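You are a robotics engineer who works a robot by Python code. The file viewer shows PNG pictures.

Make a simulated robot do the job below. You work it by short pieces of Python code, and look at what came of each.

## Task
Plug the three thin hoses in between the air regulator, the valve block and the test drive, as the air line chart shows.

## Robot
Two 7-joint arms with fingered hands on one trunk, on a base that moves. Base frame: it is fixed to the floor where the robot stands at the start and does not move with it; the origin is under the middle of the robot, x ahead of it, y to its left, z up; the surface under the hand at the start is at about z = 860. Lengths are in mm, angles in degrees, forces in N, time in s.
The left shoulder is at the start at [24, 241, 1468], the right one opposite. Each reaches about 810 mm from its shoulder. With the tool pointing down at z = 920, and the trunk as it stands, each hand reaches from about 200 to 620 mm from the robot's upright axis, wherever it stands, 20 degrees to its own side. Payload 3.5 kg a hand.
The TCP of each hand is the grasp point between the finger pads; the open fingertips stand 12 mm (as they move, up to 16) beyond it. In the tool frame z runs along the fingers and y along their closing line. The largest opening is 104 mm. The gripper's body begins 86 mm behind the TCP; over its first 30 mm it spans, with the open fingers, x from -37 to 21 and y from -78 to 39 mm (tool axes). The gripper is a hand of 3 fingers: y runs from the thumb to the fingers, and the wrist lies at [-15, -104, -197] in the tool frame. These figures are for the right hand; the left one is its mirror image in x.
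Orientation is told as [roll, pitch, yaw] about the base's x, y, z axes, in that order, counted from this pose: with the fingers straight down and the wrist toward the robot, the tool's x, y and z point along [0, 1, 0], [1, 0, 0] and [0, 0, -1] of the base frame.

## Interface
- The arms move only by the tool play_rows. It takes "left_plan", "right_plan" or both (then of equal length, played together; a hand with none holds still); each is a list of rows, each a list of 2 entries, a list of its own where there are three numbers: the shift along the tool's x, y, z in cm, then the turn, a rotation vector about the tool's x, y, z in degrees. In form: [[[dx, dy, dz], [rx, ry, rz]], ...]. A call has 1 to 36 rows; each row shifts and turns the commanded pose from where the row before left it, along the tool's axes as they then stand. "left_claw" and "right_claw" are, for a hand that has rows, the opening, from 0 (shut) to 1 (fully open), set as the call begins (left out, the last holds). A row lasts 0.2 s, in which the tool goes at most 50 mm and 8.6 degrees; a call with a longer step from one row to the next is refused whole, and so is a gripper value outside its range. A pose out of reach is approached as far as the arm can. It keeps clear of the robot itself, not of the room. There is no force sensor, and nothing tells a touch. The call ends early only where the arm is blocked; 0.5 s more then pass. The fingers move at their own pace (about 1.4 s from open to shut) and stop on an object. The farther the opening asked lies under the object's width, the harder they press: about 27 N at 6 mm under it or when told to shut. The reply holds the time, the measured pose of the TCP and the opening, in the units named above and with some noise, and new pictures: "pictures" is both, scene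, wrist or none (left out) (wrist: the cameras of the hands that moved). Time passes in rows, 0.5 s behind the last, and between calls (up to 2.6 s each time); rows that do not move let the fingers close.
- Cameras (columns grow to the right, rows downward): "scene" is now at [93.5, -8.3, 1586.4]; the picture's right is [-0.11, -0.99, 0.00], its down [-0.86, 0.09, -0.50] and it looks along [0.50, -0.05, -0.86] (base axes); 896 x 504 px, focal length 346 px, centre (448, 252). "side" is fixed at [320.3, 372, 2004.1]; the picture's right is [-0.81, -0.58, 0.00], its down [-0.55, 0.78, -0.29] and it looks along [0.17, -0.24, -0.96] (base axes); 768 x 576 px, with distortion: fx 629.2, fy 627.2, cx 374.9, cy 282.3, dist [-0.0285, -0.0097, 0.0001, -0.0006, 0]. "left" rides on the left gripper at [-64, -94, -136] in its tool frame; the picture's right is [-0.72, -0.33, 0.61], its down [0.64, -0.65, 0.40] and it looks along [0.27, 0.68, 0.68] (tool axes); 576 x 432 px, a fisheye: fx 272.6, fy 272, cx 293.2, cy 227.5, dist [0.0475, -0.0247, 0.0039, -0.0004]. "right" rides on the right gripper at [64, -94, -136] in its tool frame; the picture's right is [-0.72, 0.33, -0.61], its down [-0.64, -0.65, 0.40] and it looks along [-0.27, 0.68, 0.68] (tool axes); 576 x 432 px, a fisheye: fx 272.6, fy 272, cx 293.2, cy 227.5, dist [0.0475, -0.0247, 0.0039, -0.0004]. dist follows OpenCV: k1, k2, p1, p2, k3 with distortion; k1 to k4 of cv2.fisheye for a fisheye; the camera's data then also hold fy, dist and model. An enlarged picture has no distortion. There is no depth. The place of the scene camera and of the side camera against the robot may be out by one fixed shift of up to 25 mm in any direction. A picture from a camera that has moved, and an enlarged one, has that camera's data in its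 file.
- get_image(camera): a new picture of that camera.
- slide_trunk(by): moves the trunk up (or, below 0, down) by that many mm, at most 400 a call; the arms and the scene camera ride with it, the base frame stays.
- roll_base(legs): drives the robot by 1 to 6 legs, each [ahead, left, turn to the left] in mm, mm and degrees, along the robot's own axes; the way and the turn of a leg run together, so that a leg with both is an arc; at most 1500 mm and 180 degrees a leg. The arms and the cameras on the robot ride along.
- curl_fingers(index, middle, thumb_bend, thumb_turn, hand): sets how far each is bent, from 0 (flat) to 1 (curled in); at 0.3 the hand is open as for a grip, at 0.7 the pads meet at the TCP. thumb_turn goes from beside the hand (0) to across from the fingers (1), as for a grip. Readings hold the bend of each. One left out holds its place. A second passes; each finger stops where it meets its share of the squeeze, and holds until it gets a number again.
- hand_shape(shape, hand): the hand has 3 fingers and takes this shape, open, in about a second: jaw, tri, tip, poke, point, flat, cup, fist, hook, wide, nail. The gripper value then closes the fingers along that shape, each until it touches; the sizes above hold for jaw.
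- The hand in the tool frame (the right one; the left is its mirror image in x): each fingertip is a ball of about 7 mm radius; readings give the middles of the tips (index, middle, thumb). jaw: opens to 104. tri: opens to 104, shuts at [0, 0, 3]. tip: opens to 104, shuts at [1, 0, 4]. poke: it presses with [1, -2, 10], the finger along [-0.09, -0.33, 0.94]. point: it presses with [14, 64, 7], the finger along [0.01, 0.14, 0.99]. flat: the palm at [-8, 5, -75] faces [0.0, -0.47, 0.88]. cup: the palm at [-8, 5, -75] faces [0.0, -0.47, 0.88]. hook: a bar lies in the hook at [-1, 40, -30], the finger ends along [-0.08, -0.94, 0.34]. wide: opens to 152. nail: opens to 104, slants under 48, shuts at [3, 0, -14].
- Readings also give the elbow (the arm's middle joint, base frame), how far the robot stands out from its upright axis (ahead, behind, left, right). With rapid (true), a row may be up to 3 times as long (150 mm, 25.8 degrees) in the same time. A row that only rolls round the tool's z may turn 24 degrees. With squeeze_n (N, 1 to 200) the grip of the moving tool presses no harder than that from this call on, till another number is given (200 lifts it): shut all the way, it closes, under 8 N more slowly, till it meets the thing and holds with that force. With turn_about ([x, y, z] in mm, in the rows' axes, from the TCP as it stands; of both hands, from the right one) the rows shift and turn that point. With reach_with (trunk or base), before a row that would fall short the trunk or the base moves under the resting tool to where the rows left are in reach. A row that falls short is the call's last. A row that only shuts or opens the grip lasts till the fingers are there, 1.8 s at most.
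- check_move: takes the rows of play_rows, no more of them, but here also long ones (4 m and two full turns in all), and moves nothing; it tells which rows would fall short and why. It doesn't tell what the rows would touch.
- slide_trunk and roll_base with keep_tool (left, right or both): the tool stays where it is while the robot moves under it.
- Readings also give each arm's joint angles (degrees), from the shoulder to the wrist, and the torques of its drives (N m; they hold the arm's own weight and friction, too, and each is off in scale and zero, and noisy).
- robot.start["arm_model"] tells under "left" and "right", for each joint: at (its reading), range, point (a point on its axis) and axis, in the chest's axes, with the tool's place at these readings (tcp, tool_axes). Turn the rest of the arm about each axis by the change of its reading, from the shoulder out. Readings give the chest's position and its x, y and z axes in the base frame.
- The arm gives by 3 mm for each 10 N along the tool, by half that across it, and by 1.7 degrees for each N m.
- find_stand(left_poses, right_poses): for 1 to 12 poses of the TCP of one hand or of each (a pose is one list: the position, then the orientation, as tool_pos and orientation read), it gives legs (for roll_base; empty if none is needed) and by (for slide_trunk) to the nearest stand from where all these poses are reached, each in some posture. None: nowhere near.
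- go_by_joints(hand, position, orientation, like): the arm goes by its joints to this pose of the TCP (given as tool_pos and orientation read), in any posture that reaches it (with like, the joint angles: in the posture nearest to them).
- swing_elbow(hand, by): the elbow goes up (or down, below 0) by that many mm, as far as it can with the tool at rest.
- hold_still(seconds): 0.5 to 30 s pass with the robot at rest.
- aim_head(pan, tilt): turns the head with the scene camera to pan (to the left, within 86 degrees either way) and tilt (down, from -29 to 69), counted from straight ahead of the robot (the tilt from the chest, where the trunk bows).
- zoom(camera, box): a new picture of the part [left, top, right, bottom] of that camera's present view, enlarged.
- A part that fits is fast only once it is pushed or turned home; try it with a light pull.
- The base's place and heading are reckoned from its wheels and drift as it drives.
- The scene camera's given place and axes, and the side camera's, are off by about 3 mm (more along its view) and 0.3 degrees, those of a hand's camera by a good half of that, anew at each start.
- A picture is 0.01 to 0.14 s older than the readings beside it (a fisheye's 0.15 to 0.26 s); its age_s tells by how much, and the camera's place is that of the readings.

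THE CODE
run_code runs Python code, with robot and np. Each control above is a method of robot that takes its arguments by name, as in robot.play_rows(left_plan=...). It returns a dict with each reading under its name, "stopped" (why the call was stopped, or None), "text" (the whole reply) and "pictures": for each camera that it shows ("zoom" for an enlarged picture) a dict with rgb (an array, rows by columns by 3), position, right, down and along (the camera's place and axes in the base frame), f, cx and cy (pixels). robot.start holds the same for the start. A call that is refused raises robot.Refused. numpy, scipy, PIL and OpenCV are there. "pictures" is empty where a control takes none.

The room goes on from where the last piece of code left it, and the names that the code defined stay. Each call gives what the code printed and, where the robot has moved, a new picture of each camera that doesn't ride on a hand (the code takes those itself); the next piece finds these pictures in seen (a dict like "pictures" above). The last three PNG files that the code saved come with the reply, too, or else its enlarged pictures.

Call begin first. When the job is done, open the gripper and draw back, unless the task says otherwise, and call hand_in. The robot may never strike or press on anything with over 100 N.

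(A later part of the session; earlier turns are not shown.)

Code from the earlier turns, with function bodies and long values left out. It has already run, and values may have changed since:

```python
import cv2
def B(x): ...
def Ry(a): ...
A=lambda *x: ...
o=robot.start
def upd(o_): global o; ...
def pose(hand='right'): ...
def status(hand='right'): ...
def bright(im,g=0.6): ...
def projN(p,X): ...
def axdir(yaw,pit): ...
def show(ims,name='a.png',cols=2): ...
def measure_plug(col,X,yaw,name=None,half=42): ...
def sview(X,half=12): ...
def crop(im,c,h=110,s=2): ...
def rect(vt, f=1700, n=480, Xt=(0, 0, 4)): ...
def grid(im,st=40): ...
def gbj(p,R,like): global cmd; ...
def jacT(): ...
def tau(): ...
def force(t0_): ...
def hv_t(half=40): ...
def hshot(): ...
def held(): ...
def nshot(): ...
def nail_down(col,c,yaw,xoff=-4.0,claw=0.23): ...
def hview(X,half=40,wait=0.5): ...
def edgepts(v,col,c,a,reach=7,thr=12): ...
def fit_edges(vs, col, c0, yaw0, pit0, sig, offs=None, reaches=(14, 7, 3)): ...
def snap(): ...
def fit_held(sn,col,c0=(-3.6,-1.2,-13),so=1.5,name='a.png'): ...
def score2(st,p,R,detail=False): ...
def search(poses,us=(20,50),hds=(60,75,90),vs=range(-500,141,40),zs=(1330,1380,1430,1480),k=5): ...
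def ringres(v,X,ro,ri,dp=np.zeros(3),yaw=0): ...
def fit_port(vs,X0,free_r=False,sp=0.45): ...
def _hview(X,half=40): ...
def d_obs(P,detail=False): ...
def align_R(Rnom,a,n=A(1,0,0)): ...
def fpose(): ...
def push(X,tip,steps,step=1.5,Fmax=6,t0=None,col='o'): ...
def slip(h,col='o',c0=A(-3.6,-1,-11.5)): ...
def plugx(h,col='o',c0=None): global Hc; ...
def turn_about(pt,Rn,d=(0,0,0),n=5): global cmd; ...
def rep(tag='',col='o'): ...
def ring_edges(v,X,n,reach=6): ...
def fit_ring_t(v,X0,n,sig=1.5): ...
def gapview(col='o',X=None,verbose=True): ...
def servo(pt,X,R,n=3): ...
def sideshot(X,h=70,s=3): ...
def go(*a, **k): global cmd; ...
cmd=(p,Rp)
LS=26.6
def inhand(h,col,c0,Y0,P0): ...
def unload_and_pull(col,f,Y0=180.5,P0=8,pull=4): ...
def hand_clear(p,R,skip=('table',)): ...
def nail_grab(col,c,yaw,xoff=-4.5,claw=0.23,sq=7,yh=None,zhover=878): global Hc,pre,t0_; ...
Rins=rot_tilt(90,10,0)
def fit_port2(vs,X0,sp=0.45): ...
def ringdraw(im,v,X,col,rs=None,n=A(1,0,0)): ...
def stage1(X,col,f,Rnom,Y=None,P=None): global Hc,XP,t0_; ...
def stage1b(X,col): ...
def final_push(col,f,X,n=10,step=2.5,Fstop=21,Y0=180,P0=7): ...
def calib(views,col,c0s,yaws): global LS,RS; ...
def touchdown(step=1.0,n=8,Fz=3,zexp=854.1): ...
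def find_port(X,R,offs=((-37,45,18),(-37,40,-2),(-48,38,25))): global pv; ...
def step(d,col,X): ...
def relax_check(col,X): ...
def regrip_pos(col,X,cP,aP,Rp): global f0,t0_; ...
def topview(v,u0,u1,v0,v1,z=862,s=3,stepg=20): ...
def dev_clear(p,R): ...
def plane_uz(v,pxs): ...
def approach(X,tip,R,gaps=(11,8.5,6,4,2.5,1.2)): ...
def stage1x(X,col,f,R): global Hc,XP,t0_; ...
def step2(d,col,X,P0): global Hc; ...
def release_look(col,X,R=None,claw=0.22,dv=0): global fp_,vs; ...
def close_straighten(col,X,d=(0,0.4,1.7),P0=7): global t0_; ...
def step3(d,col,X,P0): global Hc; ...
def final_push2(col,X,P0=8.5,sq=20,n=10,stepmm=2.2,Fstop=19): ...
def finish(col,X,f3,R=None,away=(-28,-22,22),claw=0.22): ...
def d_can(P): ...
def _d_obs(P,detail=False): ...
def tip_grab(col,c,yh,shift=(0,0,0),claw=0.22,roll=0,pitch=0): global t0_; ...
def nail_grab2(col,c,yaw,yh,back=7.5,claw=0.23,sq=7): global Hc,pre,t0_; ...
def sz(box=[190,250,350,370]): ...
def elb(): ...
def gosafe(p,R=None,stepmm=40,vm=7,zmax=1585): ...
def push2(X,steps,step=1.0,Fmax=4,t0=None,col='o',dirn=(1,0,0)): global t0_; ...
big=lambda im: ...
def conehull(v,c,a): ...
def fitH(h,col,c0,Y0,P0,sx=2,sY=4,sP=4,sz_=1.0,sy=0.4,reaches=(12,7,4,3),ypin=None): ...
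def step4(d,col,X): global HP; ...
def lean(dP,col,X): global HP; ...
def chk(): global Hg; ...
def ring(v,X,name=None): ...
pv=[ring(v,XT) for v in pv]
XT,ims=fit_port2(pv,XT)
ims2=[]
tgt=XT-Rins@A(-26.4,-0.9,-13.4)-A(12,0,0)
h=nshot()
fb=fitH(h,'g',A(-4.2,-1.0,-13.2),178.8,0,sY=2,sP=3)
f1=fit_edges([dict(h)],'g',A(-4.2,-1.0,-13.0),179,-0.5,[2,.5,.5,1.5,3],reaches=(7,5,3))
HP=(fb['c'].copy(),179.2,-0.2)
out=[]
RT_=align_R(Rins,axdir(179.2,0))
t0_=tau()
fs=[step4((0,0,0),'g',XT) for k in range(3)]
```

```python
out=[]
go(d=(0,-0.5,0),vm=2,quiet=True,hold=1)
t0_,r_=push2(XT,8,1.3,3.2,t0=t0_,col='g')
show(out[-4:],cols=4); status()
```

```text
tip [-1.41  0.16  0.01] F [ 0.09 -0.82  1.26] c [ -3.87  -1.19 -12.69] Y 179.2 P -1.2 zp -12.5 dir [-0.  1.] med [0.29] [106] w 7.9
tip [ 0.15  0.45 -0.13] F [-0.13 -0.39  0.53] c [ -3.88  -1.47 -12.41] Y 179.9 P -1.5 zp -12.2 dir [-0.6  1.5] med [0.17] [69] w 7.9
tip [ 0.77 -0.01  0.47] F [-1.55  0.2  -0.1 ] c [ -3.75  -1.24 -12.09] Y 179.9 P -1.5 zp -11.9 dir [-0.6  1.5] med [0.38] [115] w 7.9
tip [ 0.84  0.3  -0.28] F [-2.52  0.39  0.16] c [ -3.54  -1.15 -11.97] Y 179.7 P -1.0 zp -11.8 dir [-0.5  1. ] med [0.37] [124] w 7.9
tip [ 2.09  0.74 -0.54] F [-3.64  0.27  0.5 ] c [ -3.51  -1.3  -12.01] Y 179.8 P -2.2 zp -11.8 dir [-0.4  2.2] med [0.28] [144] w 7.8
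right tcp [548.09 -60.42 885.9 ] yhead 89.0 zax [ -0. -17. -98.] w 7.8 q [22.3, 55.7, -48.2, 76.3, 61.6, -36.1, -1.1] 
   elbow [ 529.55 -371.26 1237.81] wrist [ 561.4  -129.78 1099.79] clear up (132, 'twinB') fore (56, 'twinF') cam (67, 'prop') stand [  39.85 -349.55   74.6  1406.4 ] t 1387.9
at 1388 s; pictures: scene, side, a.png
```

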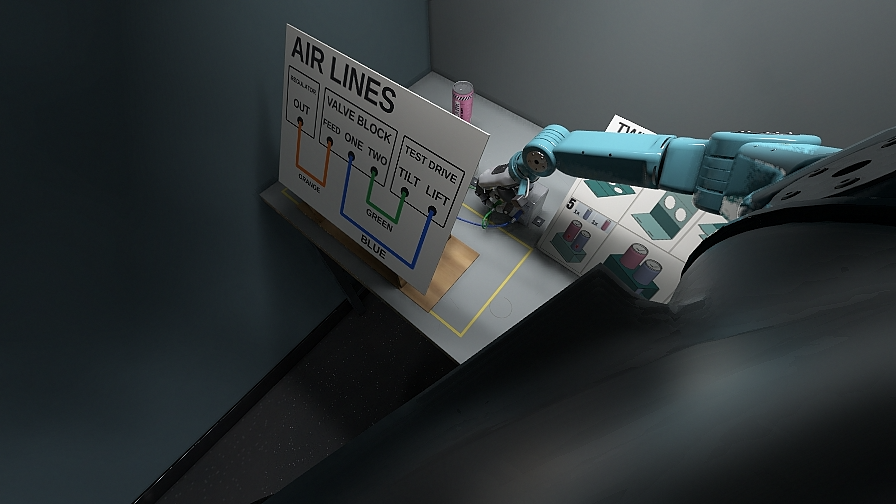

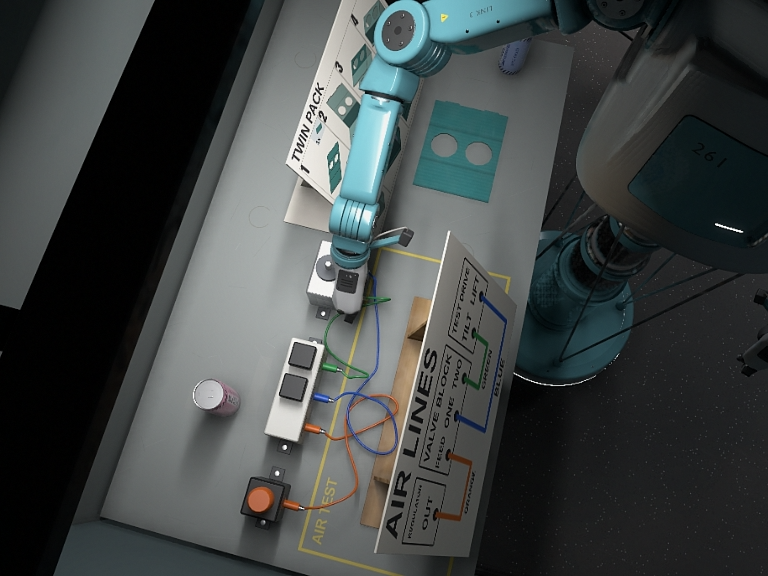

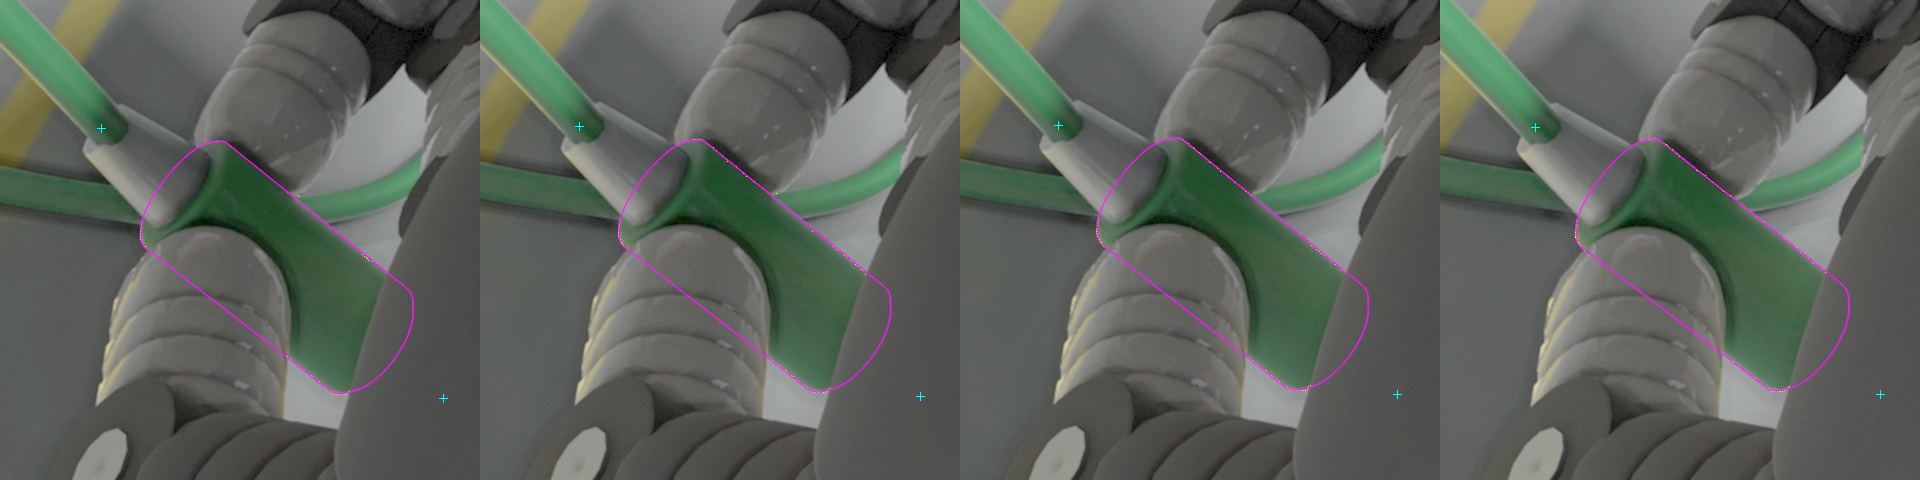

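```python
out=[]
go(claw=0.0,squeeze_n=12,hold=3,quiet=True,lim=25)
f=step4((0,0,0),'g',XT)
for k in range(4):
    f=step4((1.6,0,0),'g',XT)
    if force(t0_)[0]<-8.5 or f['c'][0]>-1.2 or o['right_gripper_width']<6 or f['pp'][2]>-10.6: break
show(out[-4:],cols=4); status()
```

```text
tip [2.4  0.72 0.29] F [-2.73 -0.83  0.92] c [ -2.83  -1.5  -12.15] Y 178.3 P -2.5 zp -11.9 dir [1.2 2.2] med [0.45] [102] w 6.7
tip [2.68 0.22 0.6 ] F [-4.54 -0.95  0.62] c [ -2.59  -1.59 -12.16] Y 178.7 P -2.7 zp -11.9 dir [0.8 2.5] med [0.49] [163] w 6.7
tip [ 2.47 -0.83  0.18] F [-5.92  0.05  0.21] c [ -2.45  -1.54 -12.15] Y 178.3 P -2.9 zp -11.8 dir [1.2 2.5] med [0.45] [160] w 6.7
tip [3.74 0.45 0.21] F [-6.39 -0.    0.25] c [ -2.44  -1.39 -11.91] Y 178.6 P -2.8 zp -11.6 dir [1.  2.5] med [0.39] [161] w 6.7
tip [ 4.    0.36 -0.06] F [-8.06 -1.31  1.61] c [ -2.2   -1.35 -11.91] Y 178.6 P -3.1 zp -11.6 dir [1.  2.7] med [0.38] [166] w 6.7
right tcp [551.87 -59.53 887.2 ] yhead 89.1 zax [ -0. -17. -98.] w 6.7 q [22.6, 55.6, -48.2, 75.3, 62.8, -36.0, -2.6] 
   elbow [ 529.63 -370.59 1238.45] wrist [ 565.58 -129.95 1099.94] clear up (133, 'twinB') fore (53, 'twinF') cam (70, 'prop') stand [  39.85 -349.55   74.6  1406.7 ] t 1393.3
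at 1393 s; pictures: scene, side, a.png
```

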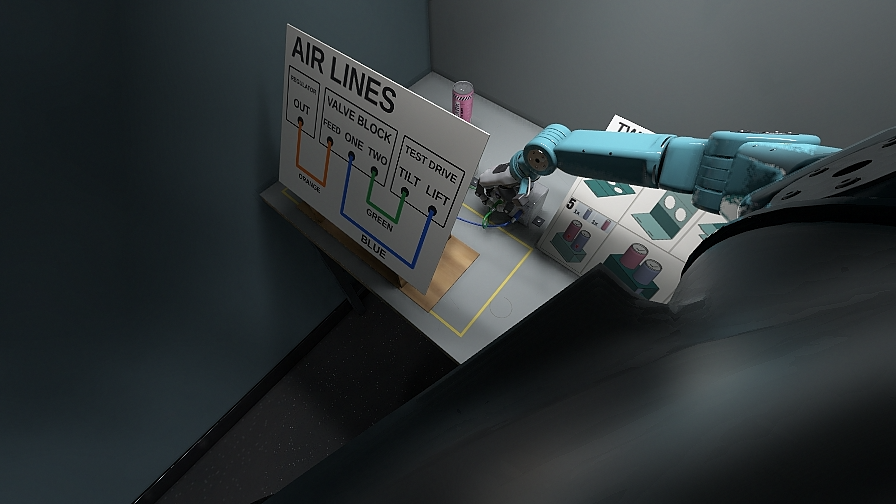

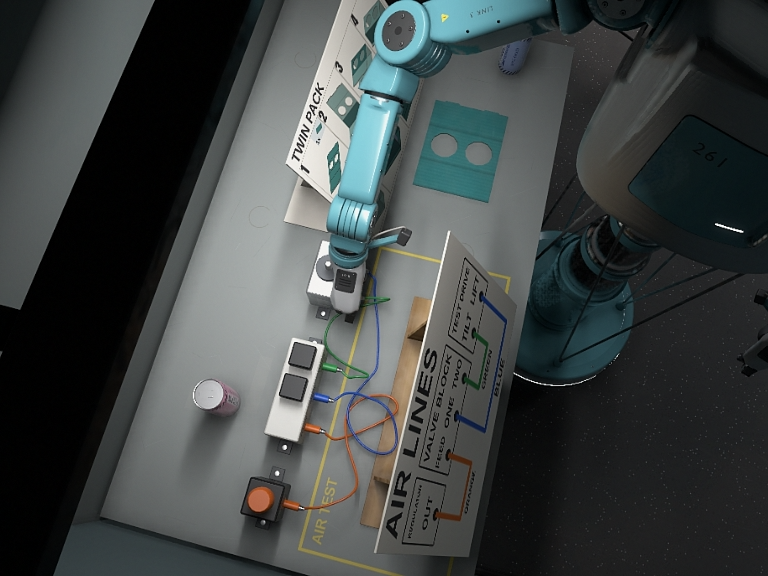

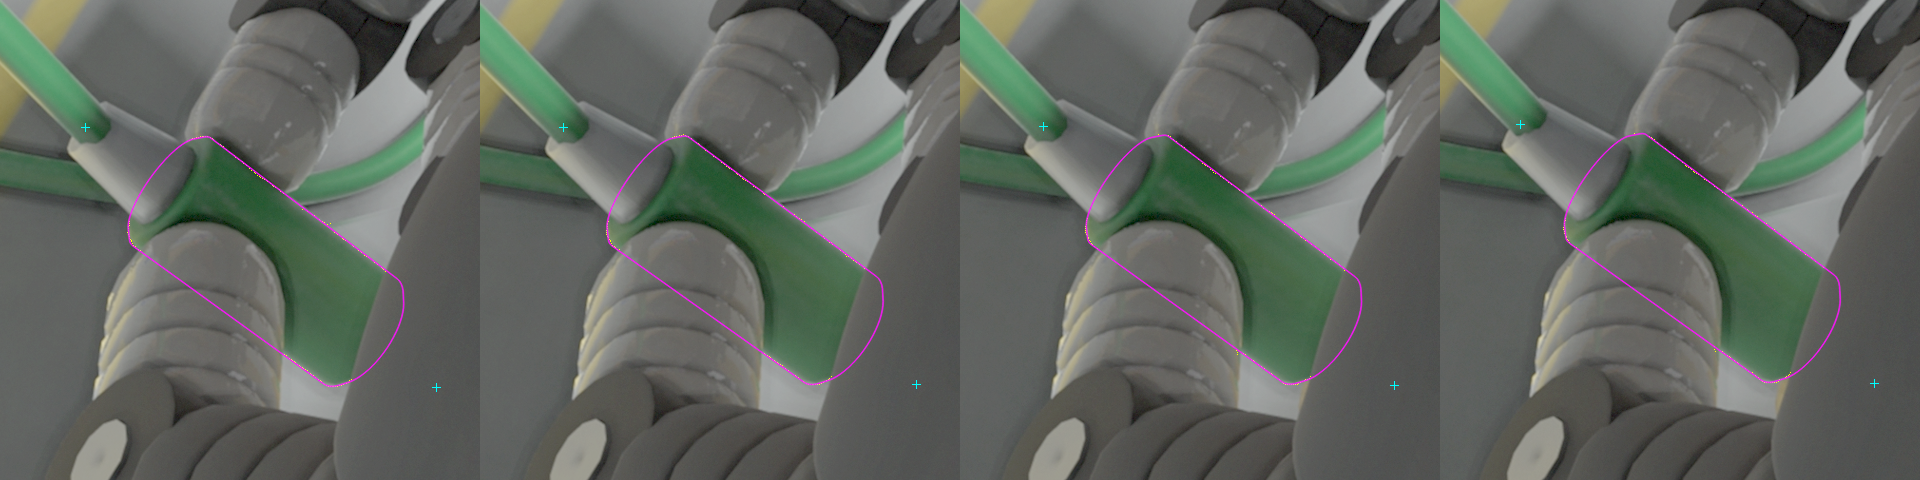

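```python
out=[]
f=step4((-1.5,0,0),'g',XT)
def lean(dP,col,X):
    global HP
    c,Y,P=HP; a0=axdir(Y,P); ft=np.array(o['right_fingertips']); xm=(ft[0][0]+ft[2][0])/2; pp=c+a0*(xm-c[0])/a0[0]
    turn_about(pp,cmd[1]@Ry(-dP),n=5)
    a=axdir(Y,P+dP*0.8); HP=(pp+a*((c[0]-pp[0])/a[0]),Y,P+dP*0.8)
    return step4((0,0,0),col,X)
for k in range(3):
    f=lean(2.8,'g',XT)
    if o['right_gripper_width']<6.0 or f['pp'][2]>-10.6: break
print(o['right_fingertips'])
show(out[-4:],cols=4); status()
```

```text
tip [3.98 0.06 0.06] F [-6.62  0.33 -0.33] c [ -2.23  -1.41 -11.95] Y 179.1 P -3.2 zp -11.6 dir [0.6 2.9] med [0.31] [169] w 6.7
tip [3.84 0.73 0.39] F [-5.52 -0.94  0.8 ] c [ -2.23  -1.46 -11.61] Y 179.6 P -0.4 zp -11.6 dir [0.1 3. ] med [0.24] [171] w 6.7
tip [3.91 0.65 0.3 ] F [-6.14 -0.64  0.44] c [ -2.07  -1.56 -11.52] Y 180.1 P 0.7 zp -11.6 dir [-0.2  4.9] med [0.29] [176] w 6.7
tip [ 4.08 -0.05  0.22] F [-3.37 -0.94  1.34] c [ -2.31  -1.44 -11.33] Y 179.8 P 2.0 zp -11.6 dir [0.3 6.2] med [0.26] [184] w 6.7
[[4.1, 8.7, -13.9], [-9.0, -3.2, -58.2], [4.2, -12.0, -14.9]]
right tcp [553.6  -61.71 886.  ] yhead 89.0 zax [ 14. -18. -97.] w 6.7 q [20.9, 55.0, -47.9, 80.6, 44.3, -38.6, 9.6] 
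   elbow [ 527.18 -373.96 1233.49] wrist [ 538.22 -128.25 1099.74] clear up (132, 'twinB') fore (75, 'twinF') cam (52, 'prop') stand [  39.85 -349.55   74.6  1406.7 ] t 1400.3
at 1400 s; pictures: scene, side, a.png
```

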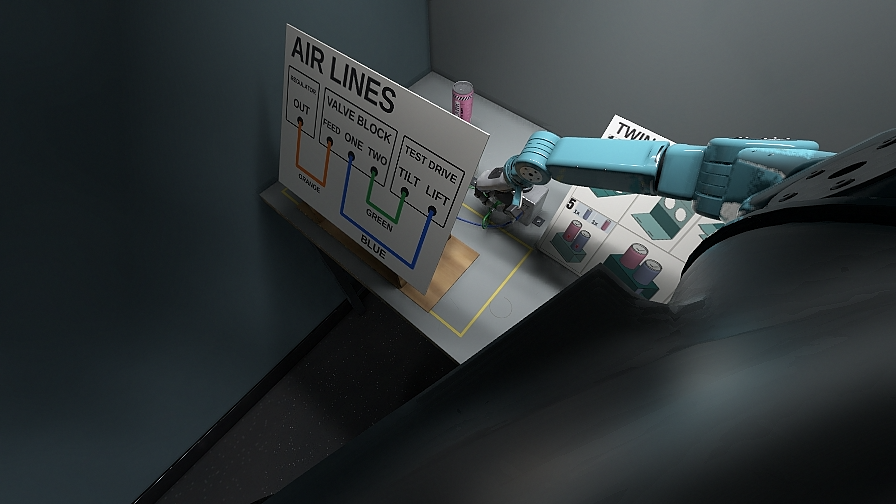

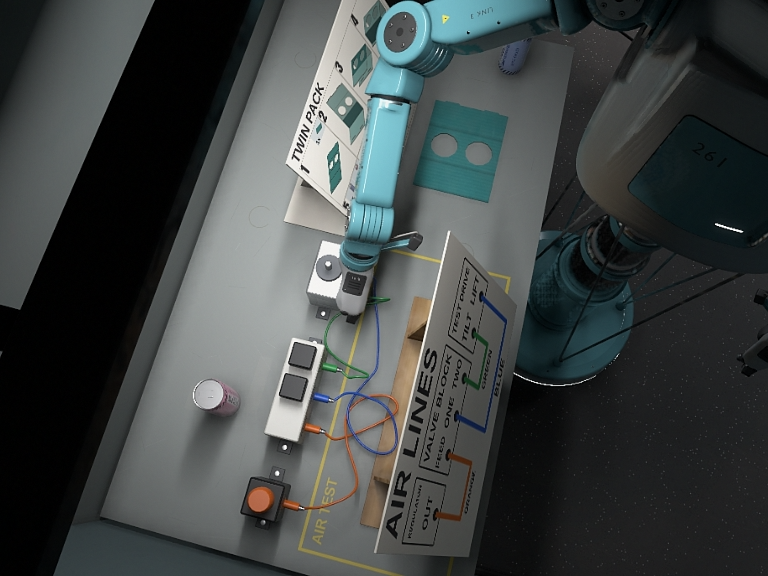

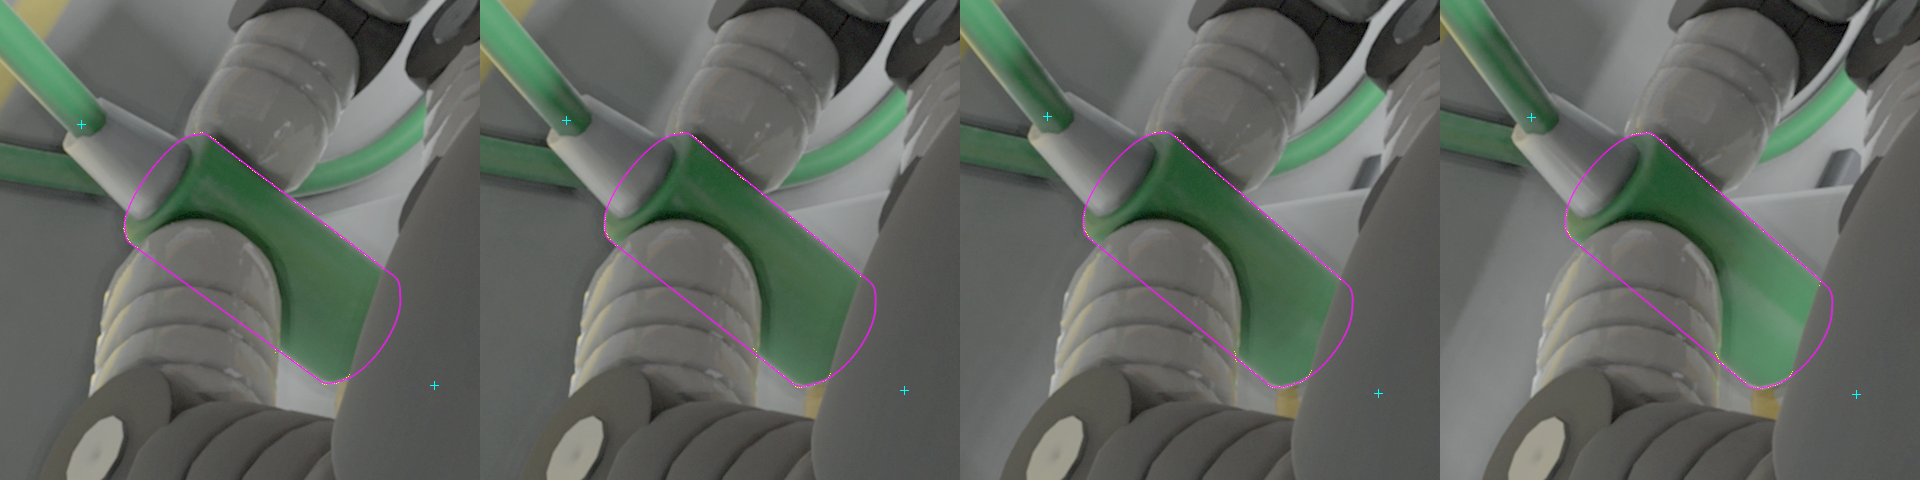

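```python
out=[]
f=step4((0.5,0.3,1.3),'g',XT); f=step4((0.5,0.3,1.2),'g',XT)
if np.degrees((pose()[1]@f['a'])[2])>3.2: f=step4((0.5,0.1,1.0),'g',XT)
for k in range(3):
    f=step4((1.4,0,0),'g',XT)
    if force(t0_)[0]<-8.5 or f['c'][0]>-1.0 or o['right_gripper_width']<6 or f['pp'][2]>-10.6: break
show(out[-4:],cols=4); status()
```

```text
tip [4.7  0.33 0.36] F [-4.69 -1.19 -0.11] c [ -2.2   -1.4  -11.13] Y 179.8 P 2.6 zp -11.4 dir [0.3 5.5] med [0.22] [189] w 6.6
tip [ 4.4  -0.19  0.53] F [-6.57 -0.45 -0.68] c [ -1.95  -1.41 -10.78] Y 180.4 P 5.0 zp -11.3 dir [-0.8  3.2] med [0.26] [189] w 6.6
tip [ 4.76 -0.68  0.47] F [-6.91 -0.27 -1.24] c [ -1.87  -1.28 -10.3 ] Y 181.0 P 7.0 zp -11.0 dir [-1.7  1.4] med [0.2] [185] w 6.6
tip [ 4.77 -0.82  0.55] F [-8.05  1.31 -2.94] c [ -1.64  -1.26 -10.24] Y 181.2 P 7.3 zp -11.0 dir [-1.9  1.1] med [0.25] [207] w 6.6
tip [ 4.23 -0.4   0.63] F [-8.67 -0.56 -0.37] c [ -0.84  -1.45 -10.14] Y 182.6 P 9.2 zp -11.0 dir [-3.6 -0.5] med [0.23] [203] w 6.6
right tcp [554.58 -58.66 889.6 ] yhead 89.1 zax [ 14. -18. -97.] w 6.6 q [21.3, 55.4, -47.9, 80.7, 45.4, -38.8, 8.8] 
   elbow [ 528.2  -373.62 1235.86] wrist [ 540.53 -127.14 1103.64] clear up (132, 'twinB') fore (75, 'twinF') cam (53, 'prop') stand [  39.85 -349.55   74.6  1406.7 ] t 1405.0
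at 1405 s; pictures: scene, side, a.png
```

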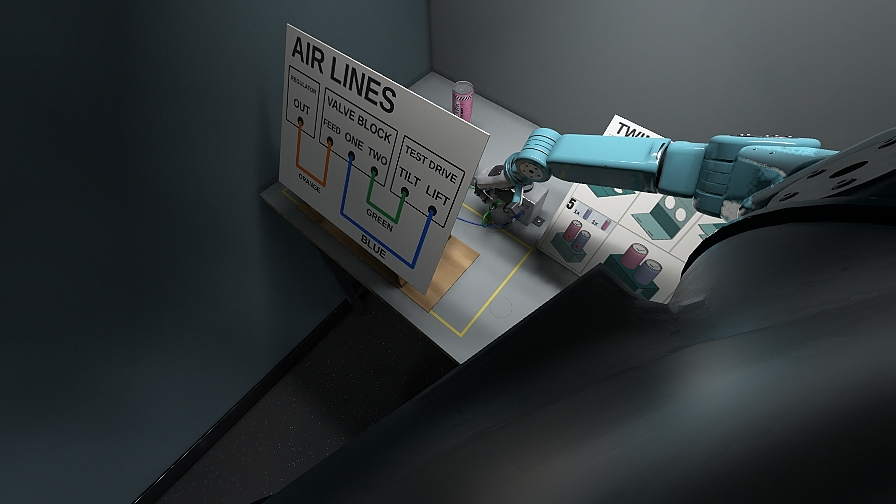

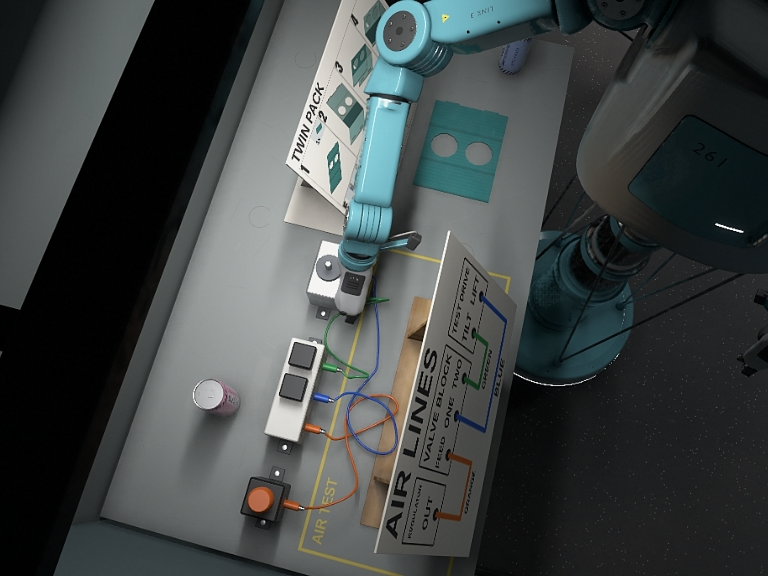

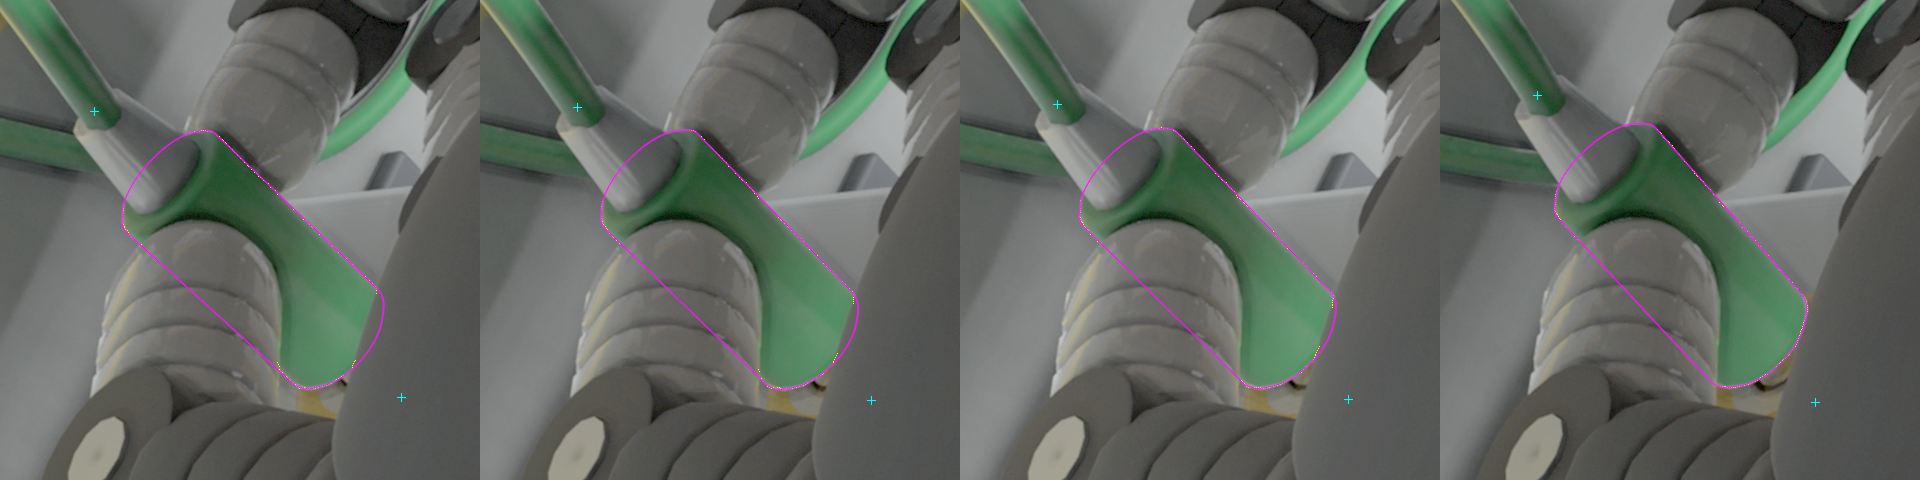

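```python
out=[]
for k in range(6):
    F=force(t0_)
    if F[0]>-1.0: break
    f=step4((-min(2.5,max(1,-F[0]/1.8)),-0.4 if k<2 else 0,-0.2 if k<2 else 0),'g',XT)
f=step4((-1.2,0,0),'g',XT); f=step4((1.0,0,0),'g',XT)
show(out[-4:],cols=4); status()
```

```text
tip [ 4.29 -0.5   0.63] F [-7.29  0.32  0.37] c [ -0.88  -1.39 -10.18] Y 182.3 P 8.8 zp -11.0 dir [-3.3 -0.1] med [0.26] [224] w 6.6
tip [ 4.94 -0.33  0.43] F [-4.05  0.95  0.09] c [ -1.37  -1.1  -10.09] Y 180.0 P 7.9 zp -10.9 dir [-0.9  0.6] med [0.26] [235] w 6.4
tip [ 4.3  -0.33 -0.3 ] F [-1.68  0.25  0.02] c [ -2.16  -1.02 -10.26] Y 178.3 P 7.5 zp -10.9 dir [0.9 0.6] med [0.21] [199] w 6.7
tip [ 5.13 -0.74  0.07] F [-0.14  1.28 -1.02] c [ -3.06  -1.15 -10.65] Y 179.5 P 7.4 zp -11.4 dir [-0.3  0.9] med [0.18] [178] w 6.7
tip [ 4.65 -0.11  0.26] F [ 3.6  -0.68  0.67] c [ -3.35  -0.99 -10.51] Y 178.6 P 9.0 zp -11.5 dir [ 0.2 -0.9] med [0.21] [153] w 6.8
tip [ 4.49 -0.53  1.08] F [ 2.84 -0.49  0.85] c [ -3.29  -1.25 -10.74] Y 179.6 P 7.9 zp -11.6 dir [-0.6  0.4] med [0.24] [194] w 6.8
right tcp [552.63 -61.44 889.8 ] yhead 88.9 zax [ 14. -18. -97.] w 6.8 q [20.7, 55.3, -47.6, 81.7, 43.9, -39.3, 10.2] 
   elbow [ 528.42 -374.77 1232.58] wrist [ 536.38 -127.74 1101.1 ] clear up (130, 'twinB') fore (76, 'twinF') cam (52, 'prop') stand [  39.85 -349.55   74.6  1405.1 ] t 1411.4
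at 1411 s; pictures: scene, side, a.png
```

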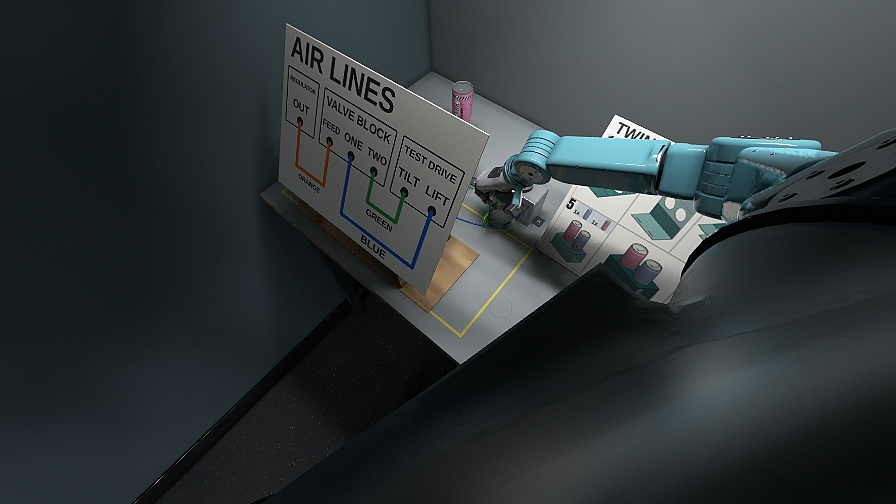

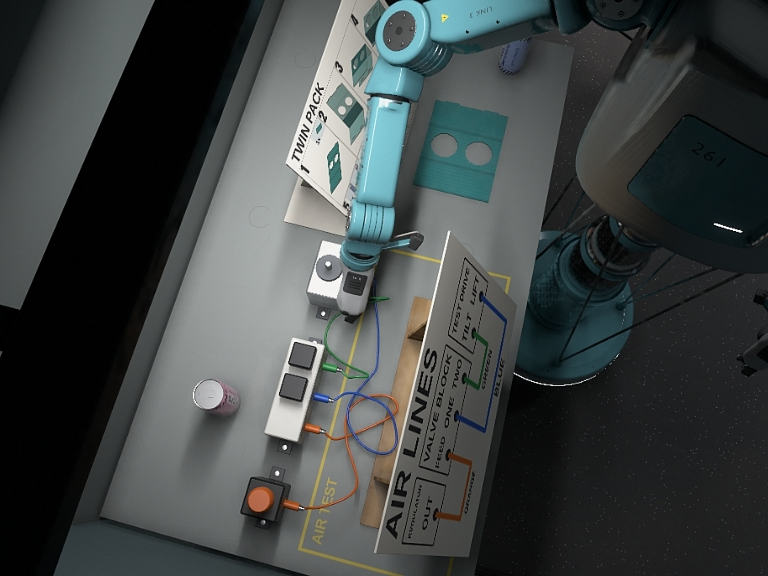

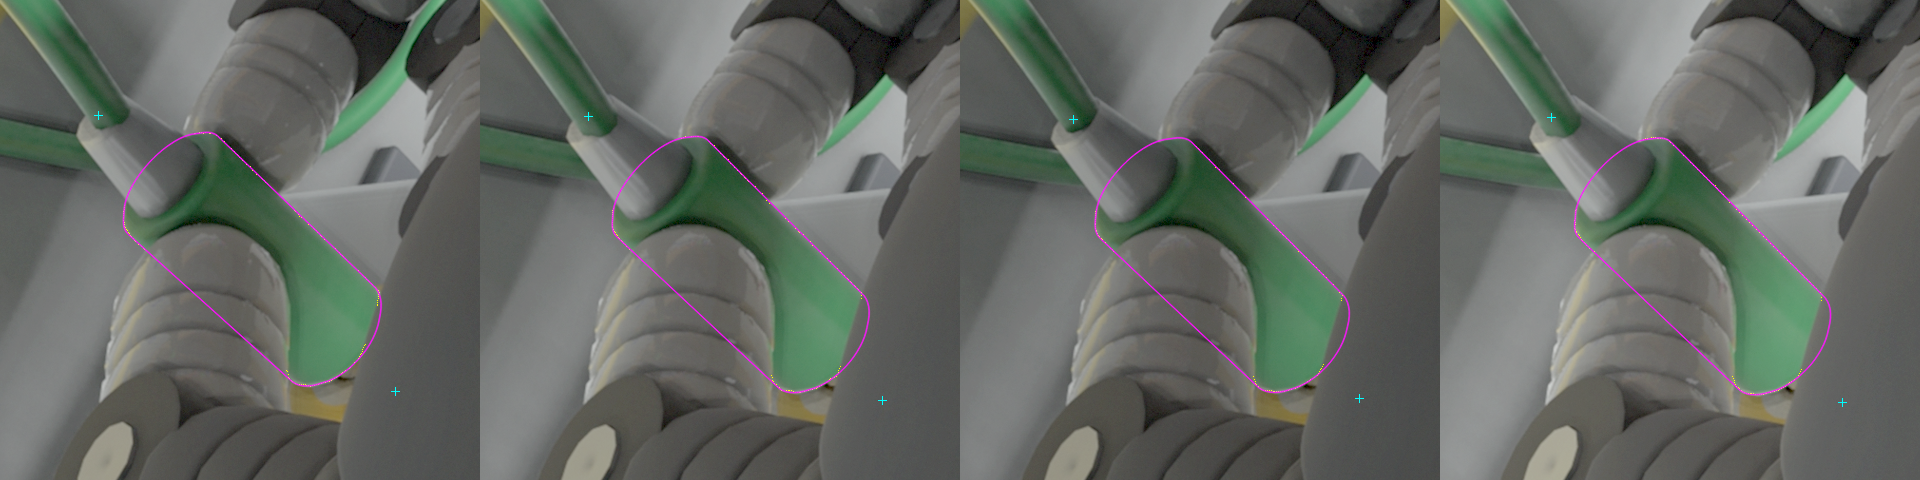

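```python
out=[]
f=step4((1.8,0,0),'g',XT)
if force(t0_)[0]>1.2: f=step4((1.0,0,0),'g',XT)
go(claw=0.19,hold=6,quiet=True); print(o['right_gripper_width'],force(t0_),o['right_fingertips'])
p,Rm=fpose(); h=nshot()
tipT=Rm.T@(XT+A(4.6,0,0)-p); print('tip should be',tipT)
f0=fit_edges([dict(h)],'g',f['c'],f['Y'],f['P'],[2,1,1,3,4],reaches=(14,10,7,3))
print('world tip',p+Rm@f0['tip']-XT,'dir',np.degrees((Rm@f0['a'])[1:]))
show(out+[bright(f0['ims'][0],0.65)],cols=3)
```

```text
tip [ 4.78 -0.53  0.53] F [-2.28  0.44 -0.81] c [ -3.05  -0.99 -10.16] Y 180.6 P 7.8 zp -11.0 dir [-1.4  0.6] med [0.24] [163] w 6.7
19.9 [ 0.16 -0.41  0.82] [[2.5, 17.3, -14.6], [-9.3, -4.2, -47.6], [2.7, -17.4, -14.3]]
tip should be [-23.71  -0.32  -7.08]
c [-1.92 -0.53 -9.71] Y 180.3 P 7.7 tip [-24.02  -0.66  -6.71] sd [0.19 0.28 0.37 0.62 0.81] n [224] med [0.23]
world tip [ 4.95 -0.4  -0.26] dir [-1.21  0.74]
at 1415 s; pictures: scene, side, a.png
```

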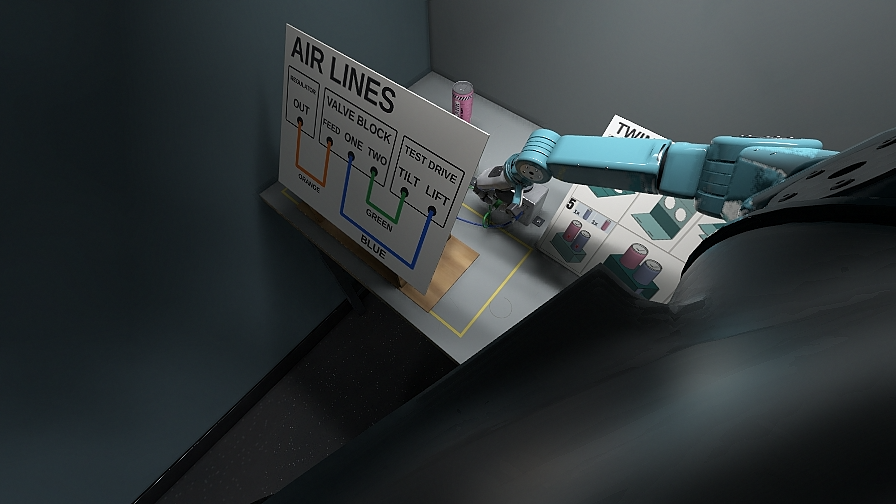

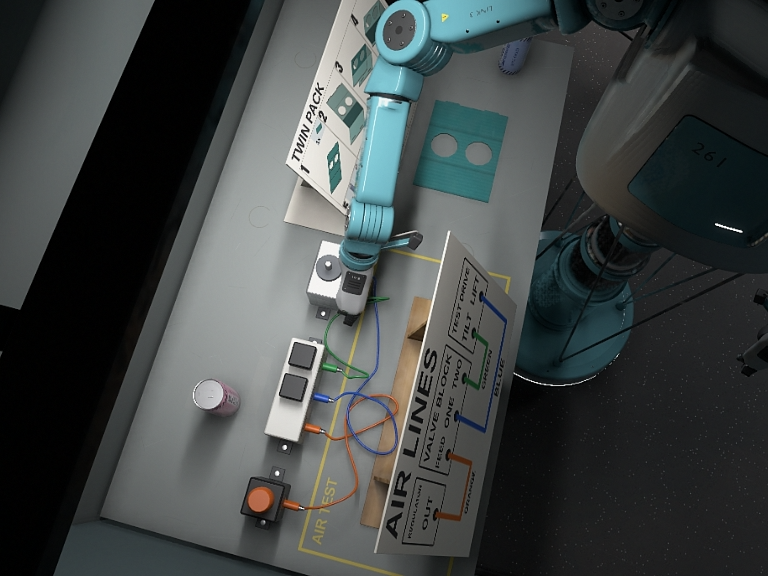

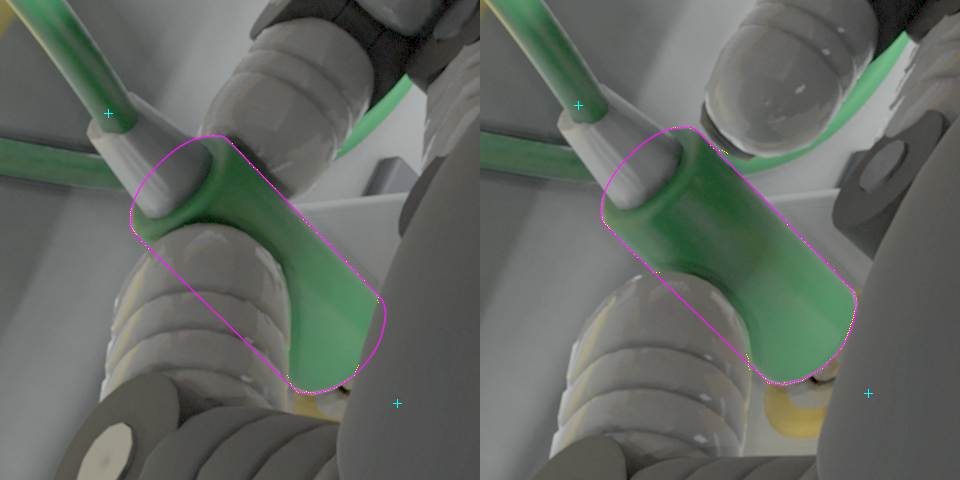

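```python
PIN2=A(3,-0.7,-13.3)
for it in range(3):
    q=f0['c']-f0['a']*(LS/2-5.3); e=q-PIN2; print('pinch err (tool)',e)
    if np.linalg.norm(e)<0.45: break
    go(d=cmd[1]@e,vm=2,quiet=True,hold=2); p,Rm=fpose(); h=nshot()
    f0=fit_edges([dict(h)],'g',f0['c']-e,f0['Y'],f0['P'],[1.5,0.7,0.7,1.0,1.0],reaches=(10,7,3)); print('world tip',p+Rm@f0['tip']-XT)
print('final',f0['c']-f0['a']*(LS/2-5.3)-PIN2,force(t0_))
show([bright(f0['ims'][0],0.65)]); status()
```

```text
pinch err (tool) [3.01 0.21 2.52]
c [ -5.51  -1.01 -12.17] Y 180.3 P 7.8 tip [-27.61  -1.13  -9.15] sd [0.16 0.22 0.29 0.49 0.61] n [166] med [0.21]
world tip [ 4.8  -0.33  0.19]
pinch err (tool) [-0.59 -0.26  0.05]
c [ -4.73  -0.24 -12.47] Y 180.4 P 7.6 tip [-26.83  -0.4   -9.52] sd [0.15 0.21 0.27 0.48 0.6 ] n [181] med [0.15]
world tip [4.63 0.6  0.42]
pinch err (tool) [ 0.2   0.51 -0.22]
c [ -5.47  -1.   -12.14] Y 180.4 P 7.6 tip [-27.58  -1.16  -9.2 ] sd [0.17 0.23 0.31 0.51 0.65] n [148] med [0.21]
world tip [5.1  0.45 0.61]
final [-0.54 -0.24  0.1 ] [ 0.13 -0.07  0.6 ]
right tcp [550.82 -60.31 887.  ] yhead 89.0 zax [ 14. -18. -97.] w 19.9 q [20.6, 55.0, -47.7, 81.4, 43.6, -39.1, 10.3] 
   elbow [ 527.06 -374.43 1231.39] wrist [ 534.97 -127.98 1098.79] clear up (131, 'twinB') fore (77, 'twinF') cam (49, 'prop') stand [  39.85 -349.55   74.6  1405.1 ] t 1419.3
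at 1419 s; pictures: scene, side, a.png
```

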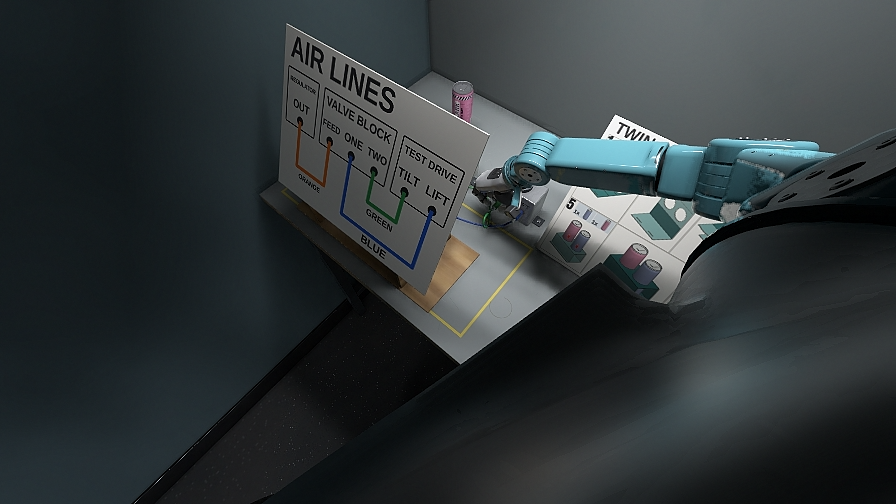

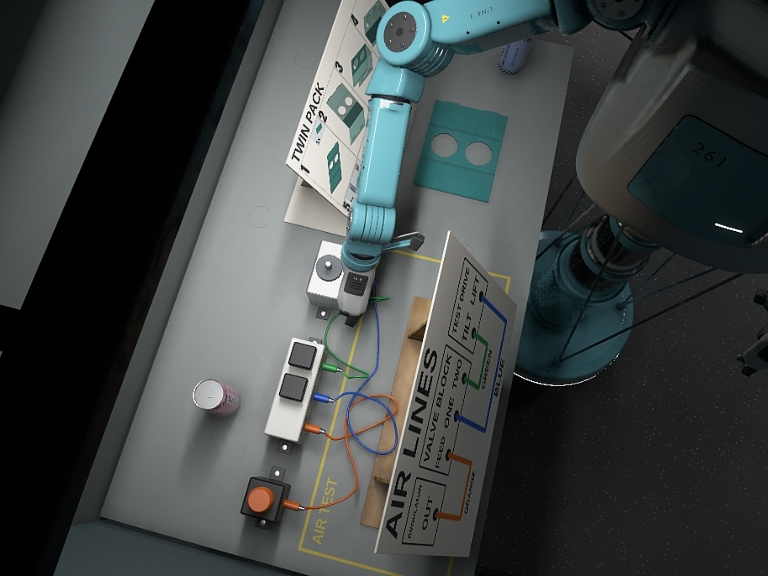

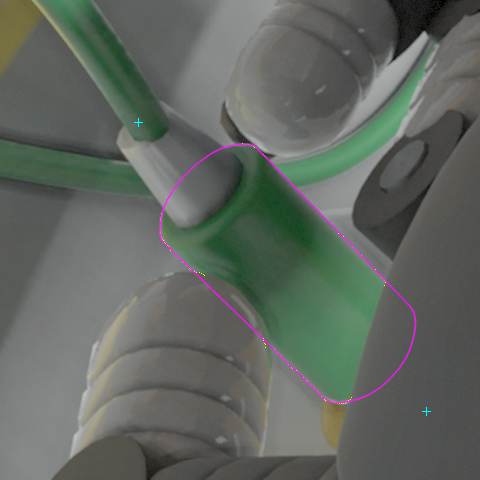

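```python
out=[]
go(d=(0.5,0,0),vm=2,quiet=True,hold=2); t0_=tau()
go(claw=0.0,squeeze_n=8,hold=6,quiet=True); print('w',o['right_gripper_width'],force(t0_),o['right_fingertips'])
HP=(A(-4.9,-0.9,-12.1),180.2,7.6)
f=step4((0,0,0),'g',XT)
f=step4((1.5,0,0),'g',XT)
show(out)
```

```text
w 8.1 [ 0.06 -0.41  0.05] [[3.8, 9.7, -13.7], [-8.0, -3.3, -58.2], [3.3, -12.8, -14.7]]
tip [4.63 0.4  0.61] F [ 0.28 -0.08 -0.81] c [ -4.95  -1.15 -12.28] Y 179.9 P 7.9 zp -13.5 dir [-0.8  0.5] med [0.3] [147] w 8.1
tip [3.24 0.43 0.44] F [-2.73 -0.16 -0.07] c [ -4.38  -1.22 -12.45] Y 179.9 P 7.8 zp -13.5 dir [-0.8  0.6] med [0.25] [130] w 8.1
at 1424 s; pictures: scene, side, a.png
```

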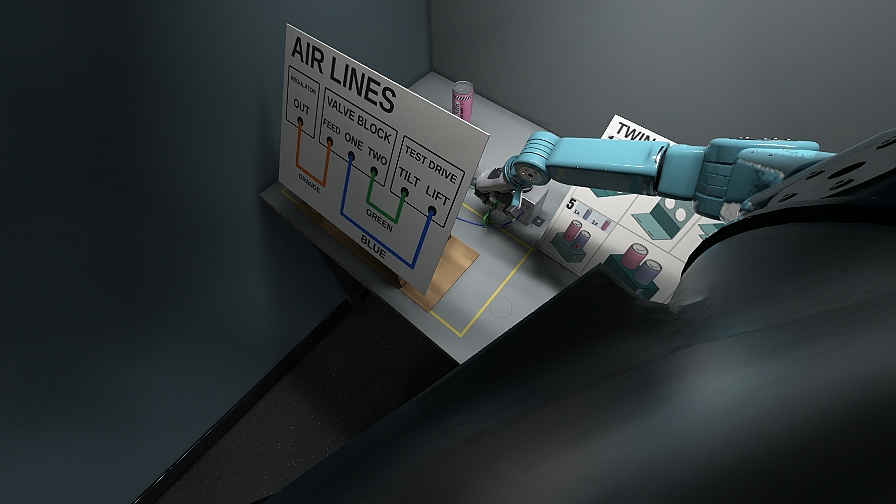

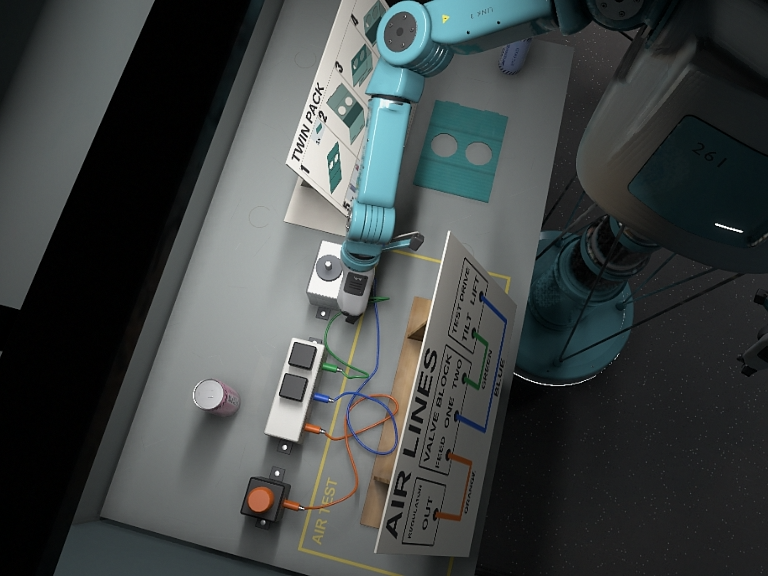

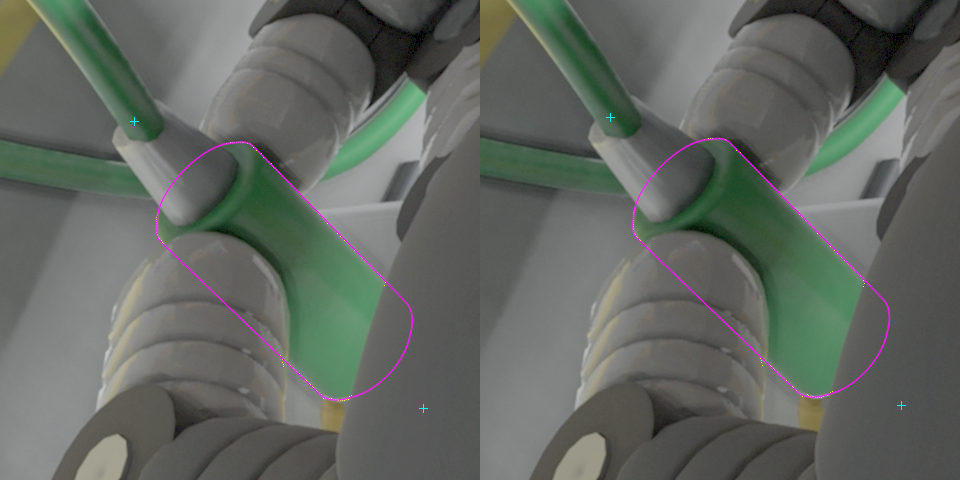

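```python
out=[]
go(claw=0.0,squeeze_n=20,hold=4,quiet=True,lim=25); f=step4((0,0,0),'g',XT); snapped=0
for k in range(12):
    if o['right_gripper_width']<4.9: print('width low'); break
    f=step4((2.2,0,0),'g',XT)
    if f['tw'][0]>8: snapped+=1
    if force(t0_)[0]<-18.5 or f['c'][0]>0.5 or snapped>=4 or abs(f['pp'][2]+13.1)>2.3: break
f3=f
show(out[-4:],cols=4); status()
```

```text
tip [3.22 0.48 0.36] F [-2.87  0.37 -0.7 ] c [ -4.33  -1.59 -12.31] Y 179.1 P 7.8 zp -13.4 dir [0.  0.4] med [0.29] [121] w 5.9
tip [3.21 0.45 0.52] F [-5.57  0.22 -0.95] c [ -4.06  -1.63 -12.4 ] Y 179.2 P 7.5 zp -13.4 dir [0.  0.7] med [0.29] [149] w 5.9
tip [ 4.08 -0.41  0.11] F [-8.27  0.02 -0.11] c [ -3.37  -2.12 -12.83] Y 180.8 P 6.5 zp -13.7 dir [-1.3  1.9] med [0.31] [143] w 5.9
tip [ 5.03 -0.04  0.09] F [-11.36   1.28  -0.95] c [ -2.96  -2.2  -13.15] Y 181.5 P 8.2 zp -14.1 dir [-2.2  0.4] med [0.28] [162] w 6.2
tip [ 5.6  -0.36  0.19] F [-13.12   1.69  -1.39] c [ -2.79  -2.22 -13.34] Y 181.6 P 7.6 zp -14.2 dir [-2.2  0.9] med [0.32] [156] w 6.3
tip [10.08 -0.14 -0.34] F [-11.14   1.4   -1.62] c [ -3.12  -1.9  -12.85] Y 180.6 P 9.1 zp -14.1 dir [-1.6 -0.8] med [0.18] [160] w 6.2
tip [10.2   0.33 -0.29] F [-13.62   1.55  -1.82] c [ -2.99  -1.93 -12.91] Y 180.4 P 8.9 zp -14.1 dir [-1.1 -0.6] med [0.17] [164] w 6.2
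tip [ 9.6   0.88 -1.37] F [-18.47   0.98  -1.35] c [ -2.72  -1.94 -13.01] Y 180.3 P 9.1 zp -14.1 dir [-0.9 -0.9] med [0.15] [160] w 6.3
tip [8.72 0.44 0.29] F [-17.89   0.2   -1.62] c [ -1.21  -2.24 -13.15] Y 179.3 P 8.8 zp -14.3 dir [ 0.3 -0.4] med [0.26] [148] w 6.6
right tcp [559.8  -59.84 886.7 ] yhead 89.8 zax [ 15. -17. -97.] w 6.6 q [21.5, 55.1, -48.2, 78.9, 46.7, -37.6, 6.5] 
   elbow [ 527.36 -371.39 1234.93] wrist [ 545.76 -127.29 1099.07] clear up (133, 'twinB') fore (69, 'twinF') cam (58, 'prop') stand [  39.85 -349.55   74.6  1406.3 ] t 1436.1
at 1436 s; pictures: scene, side, a.png
```

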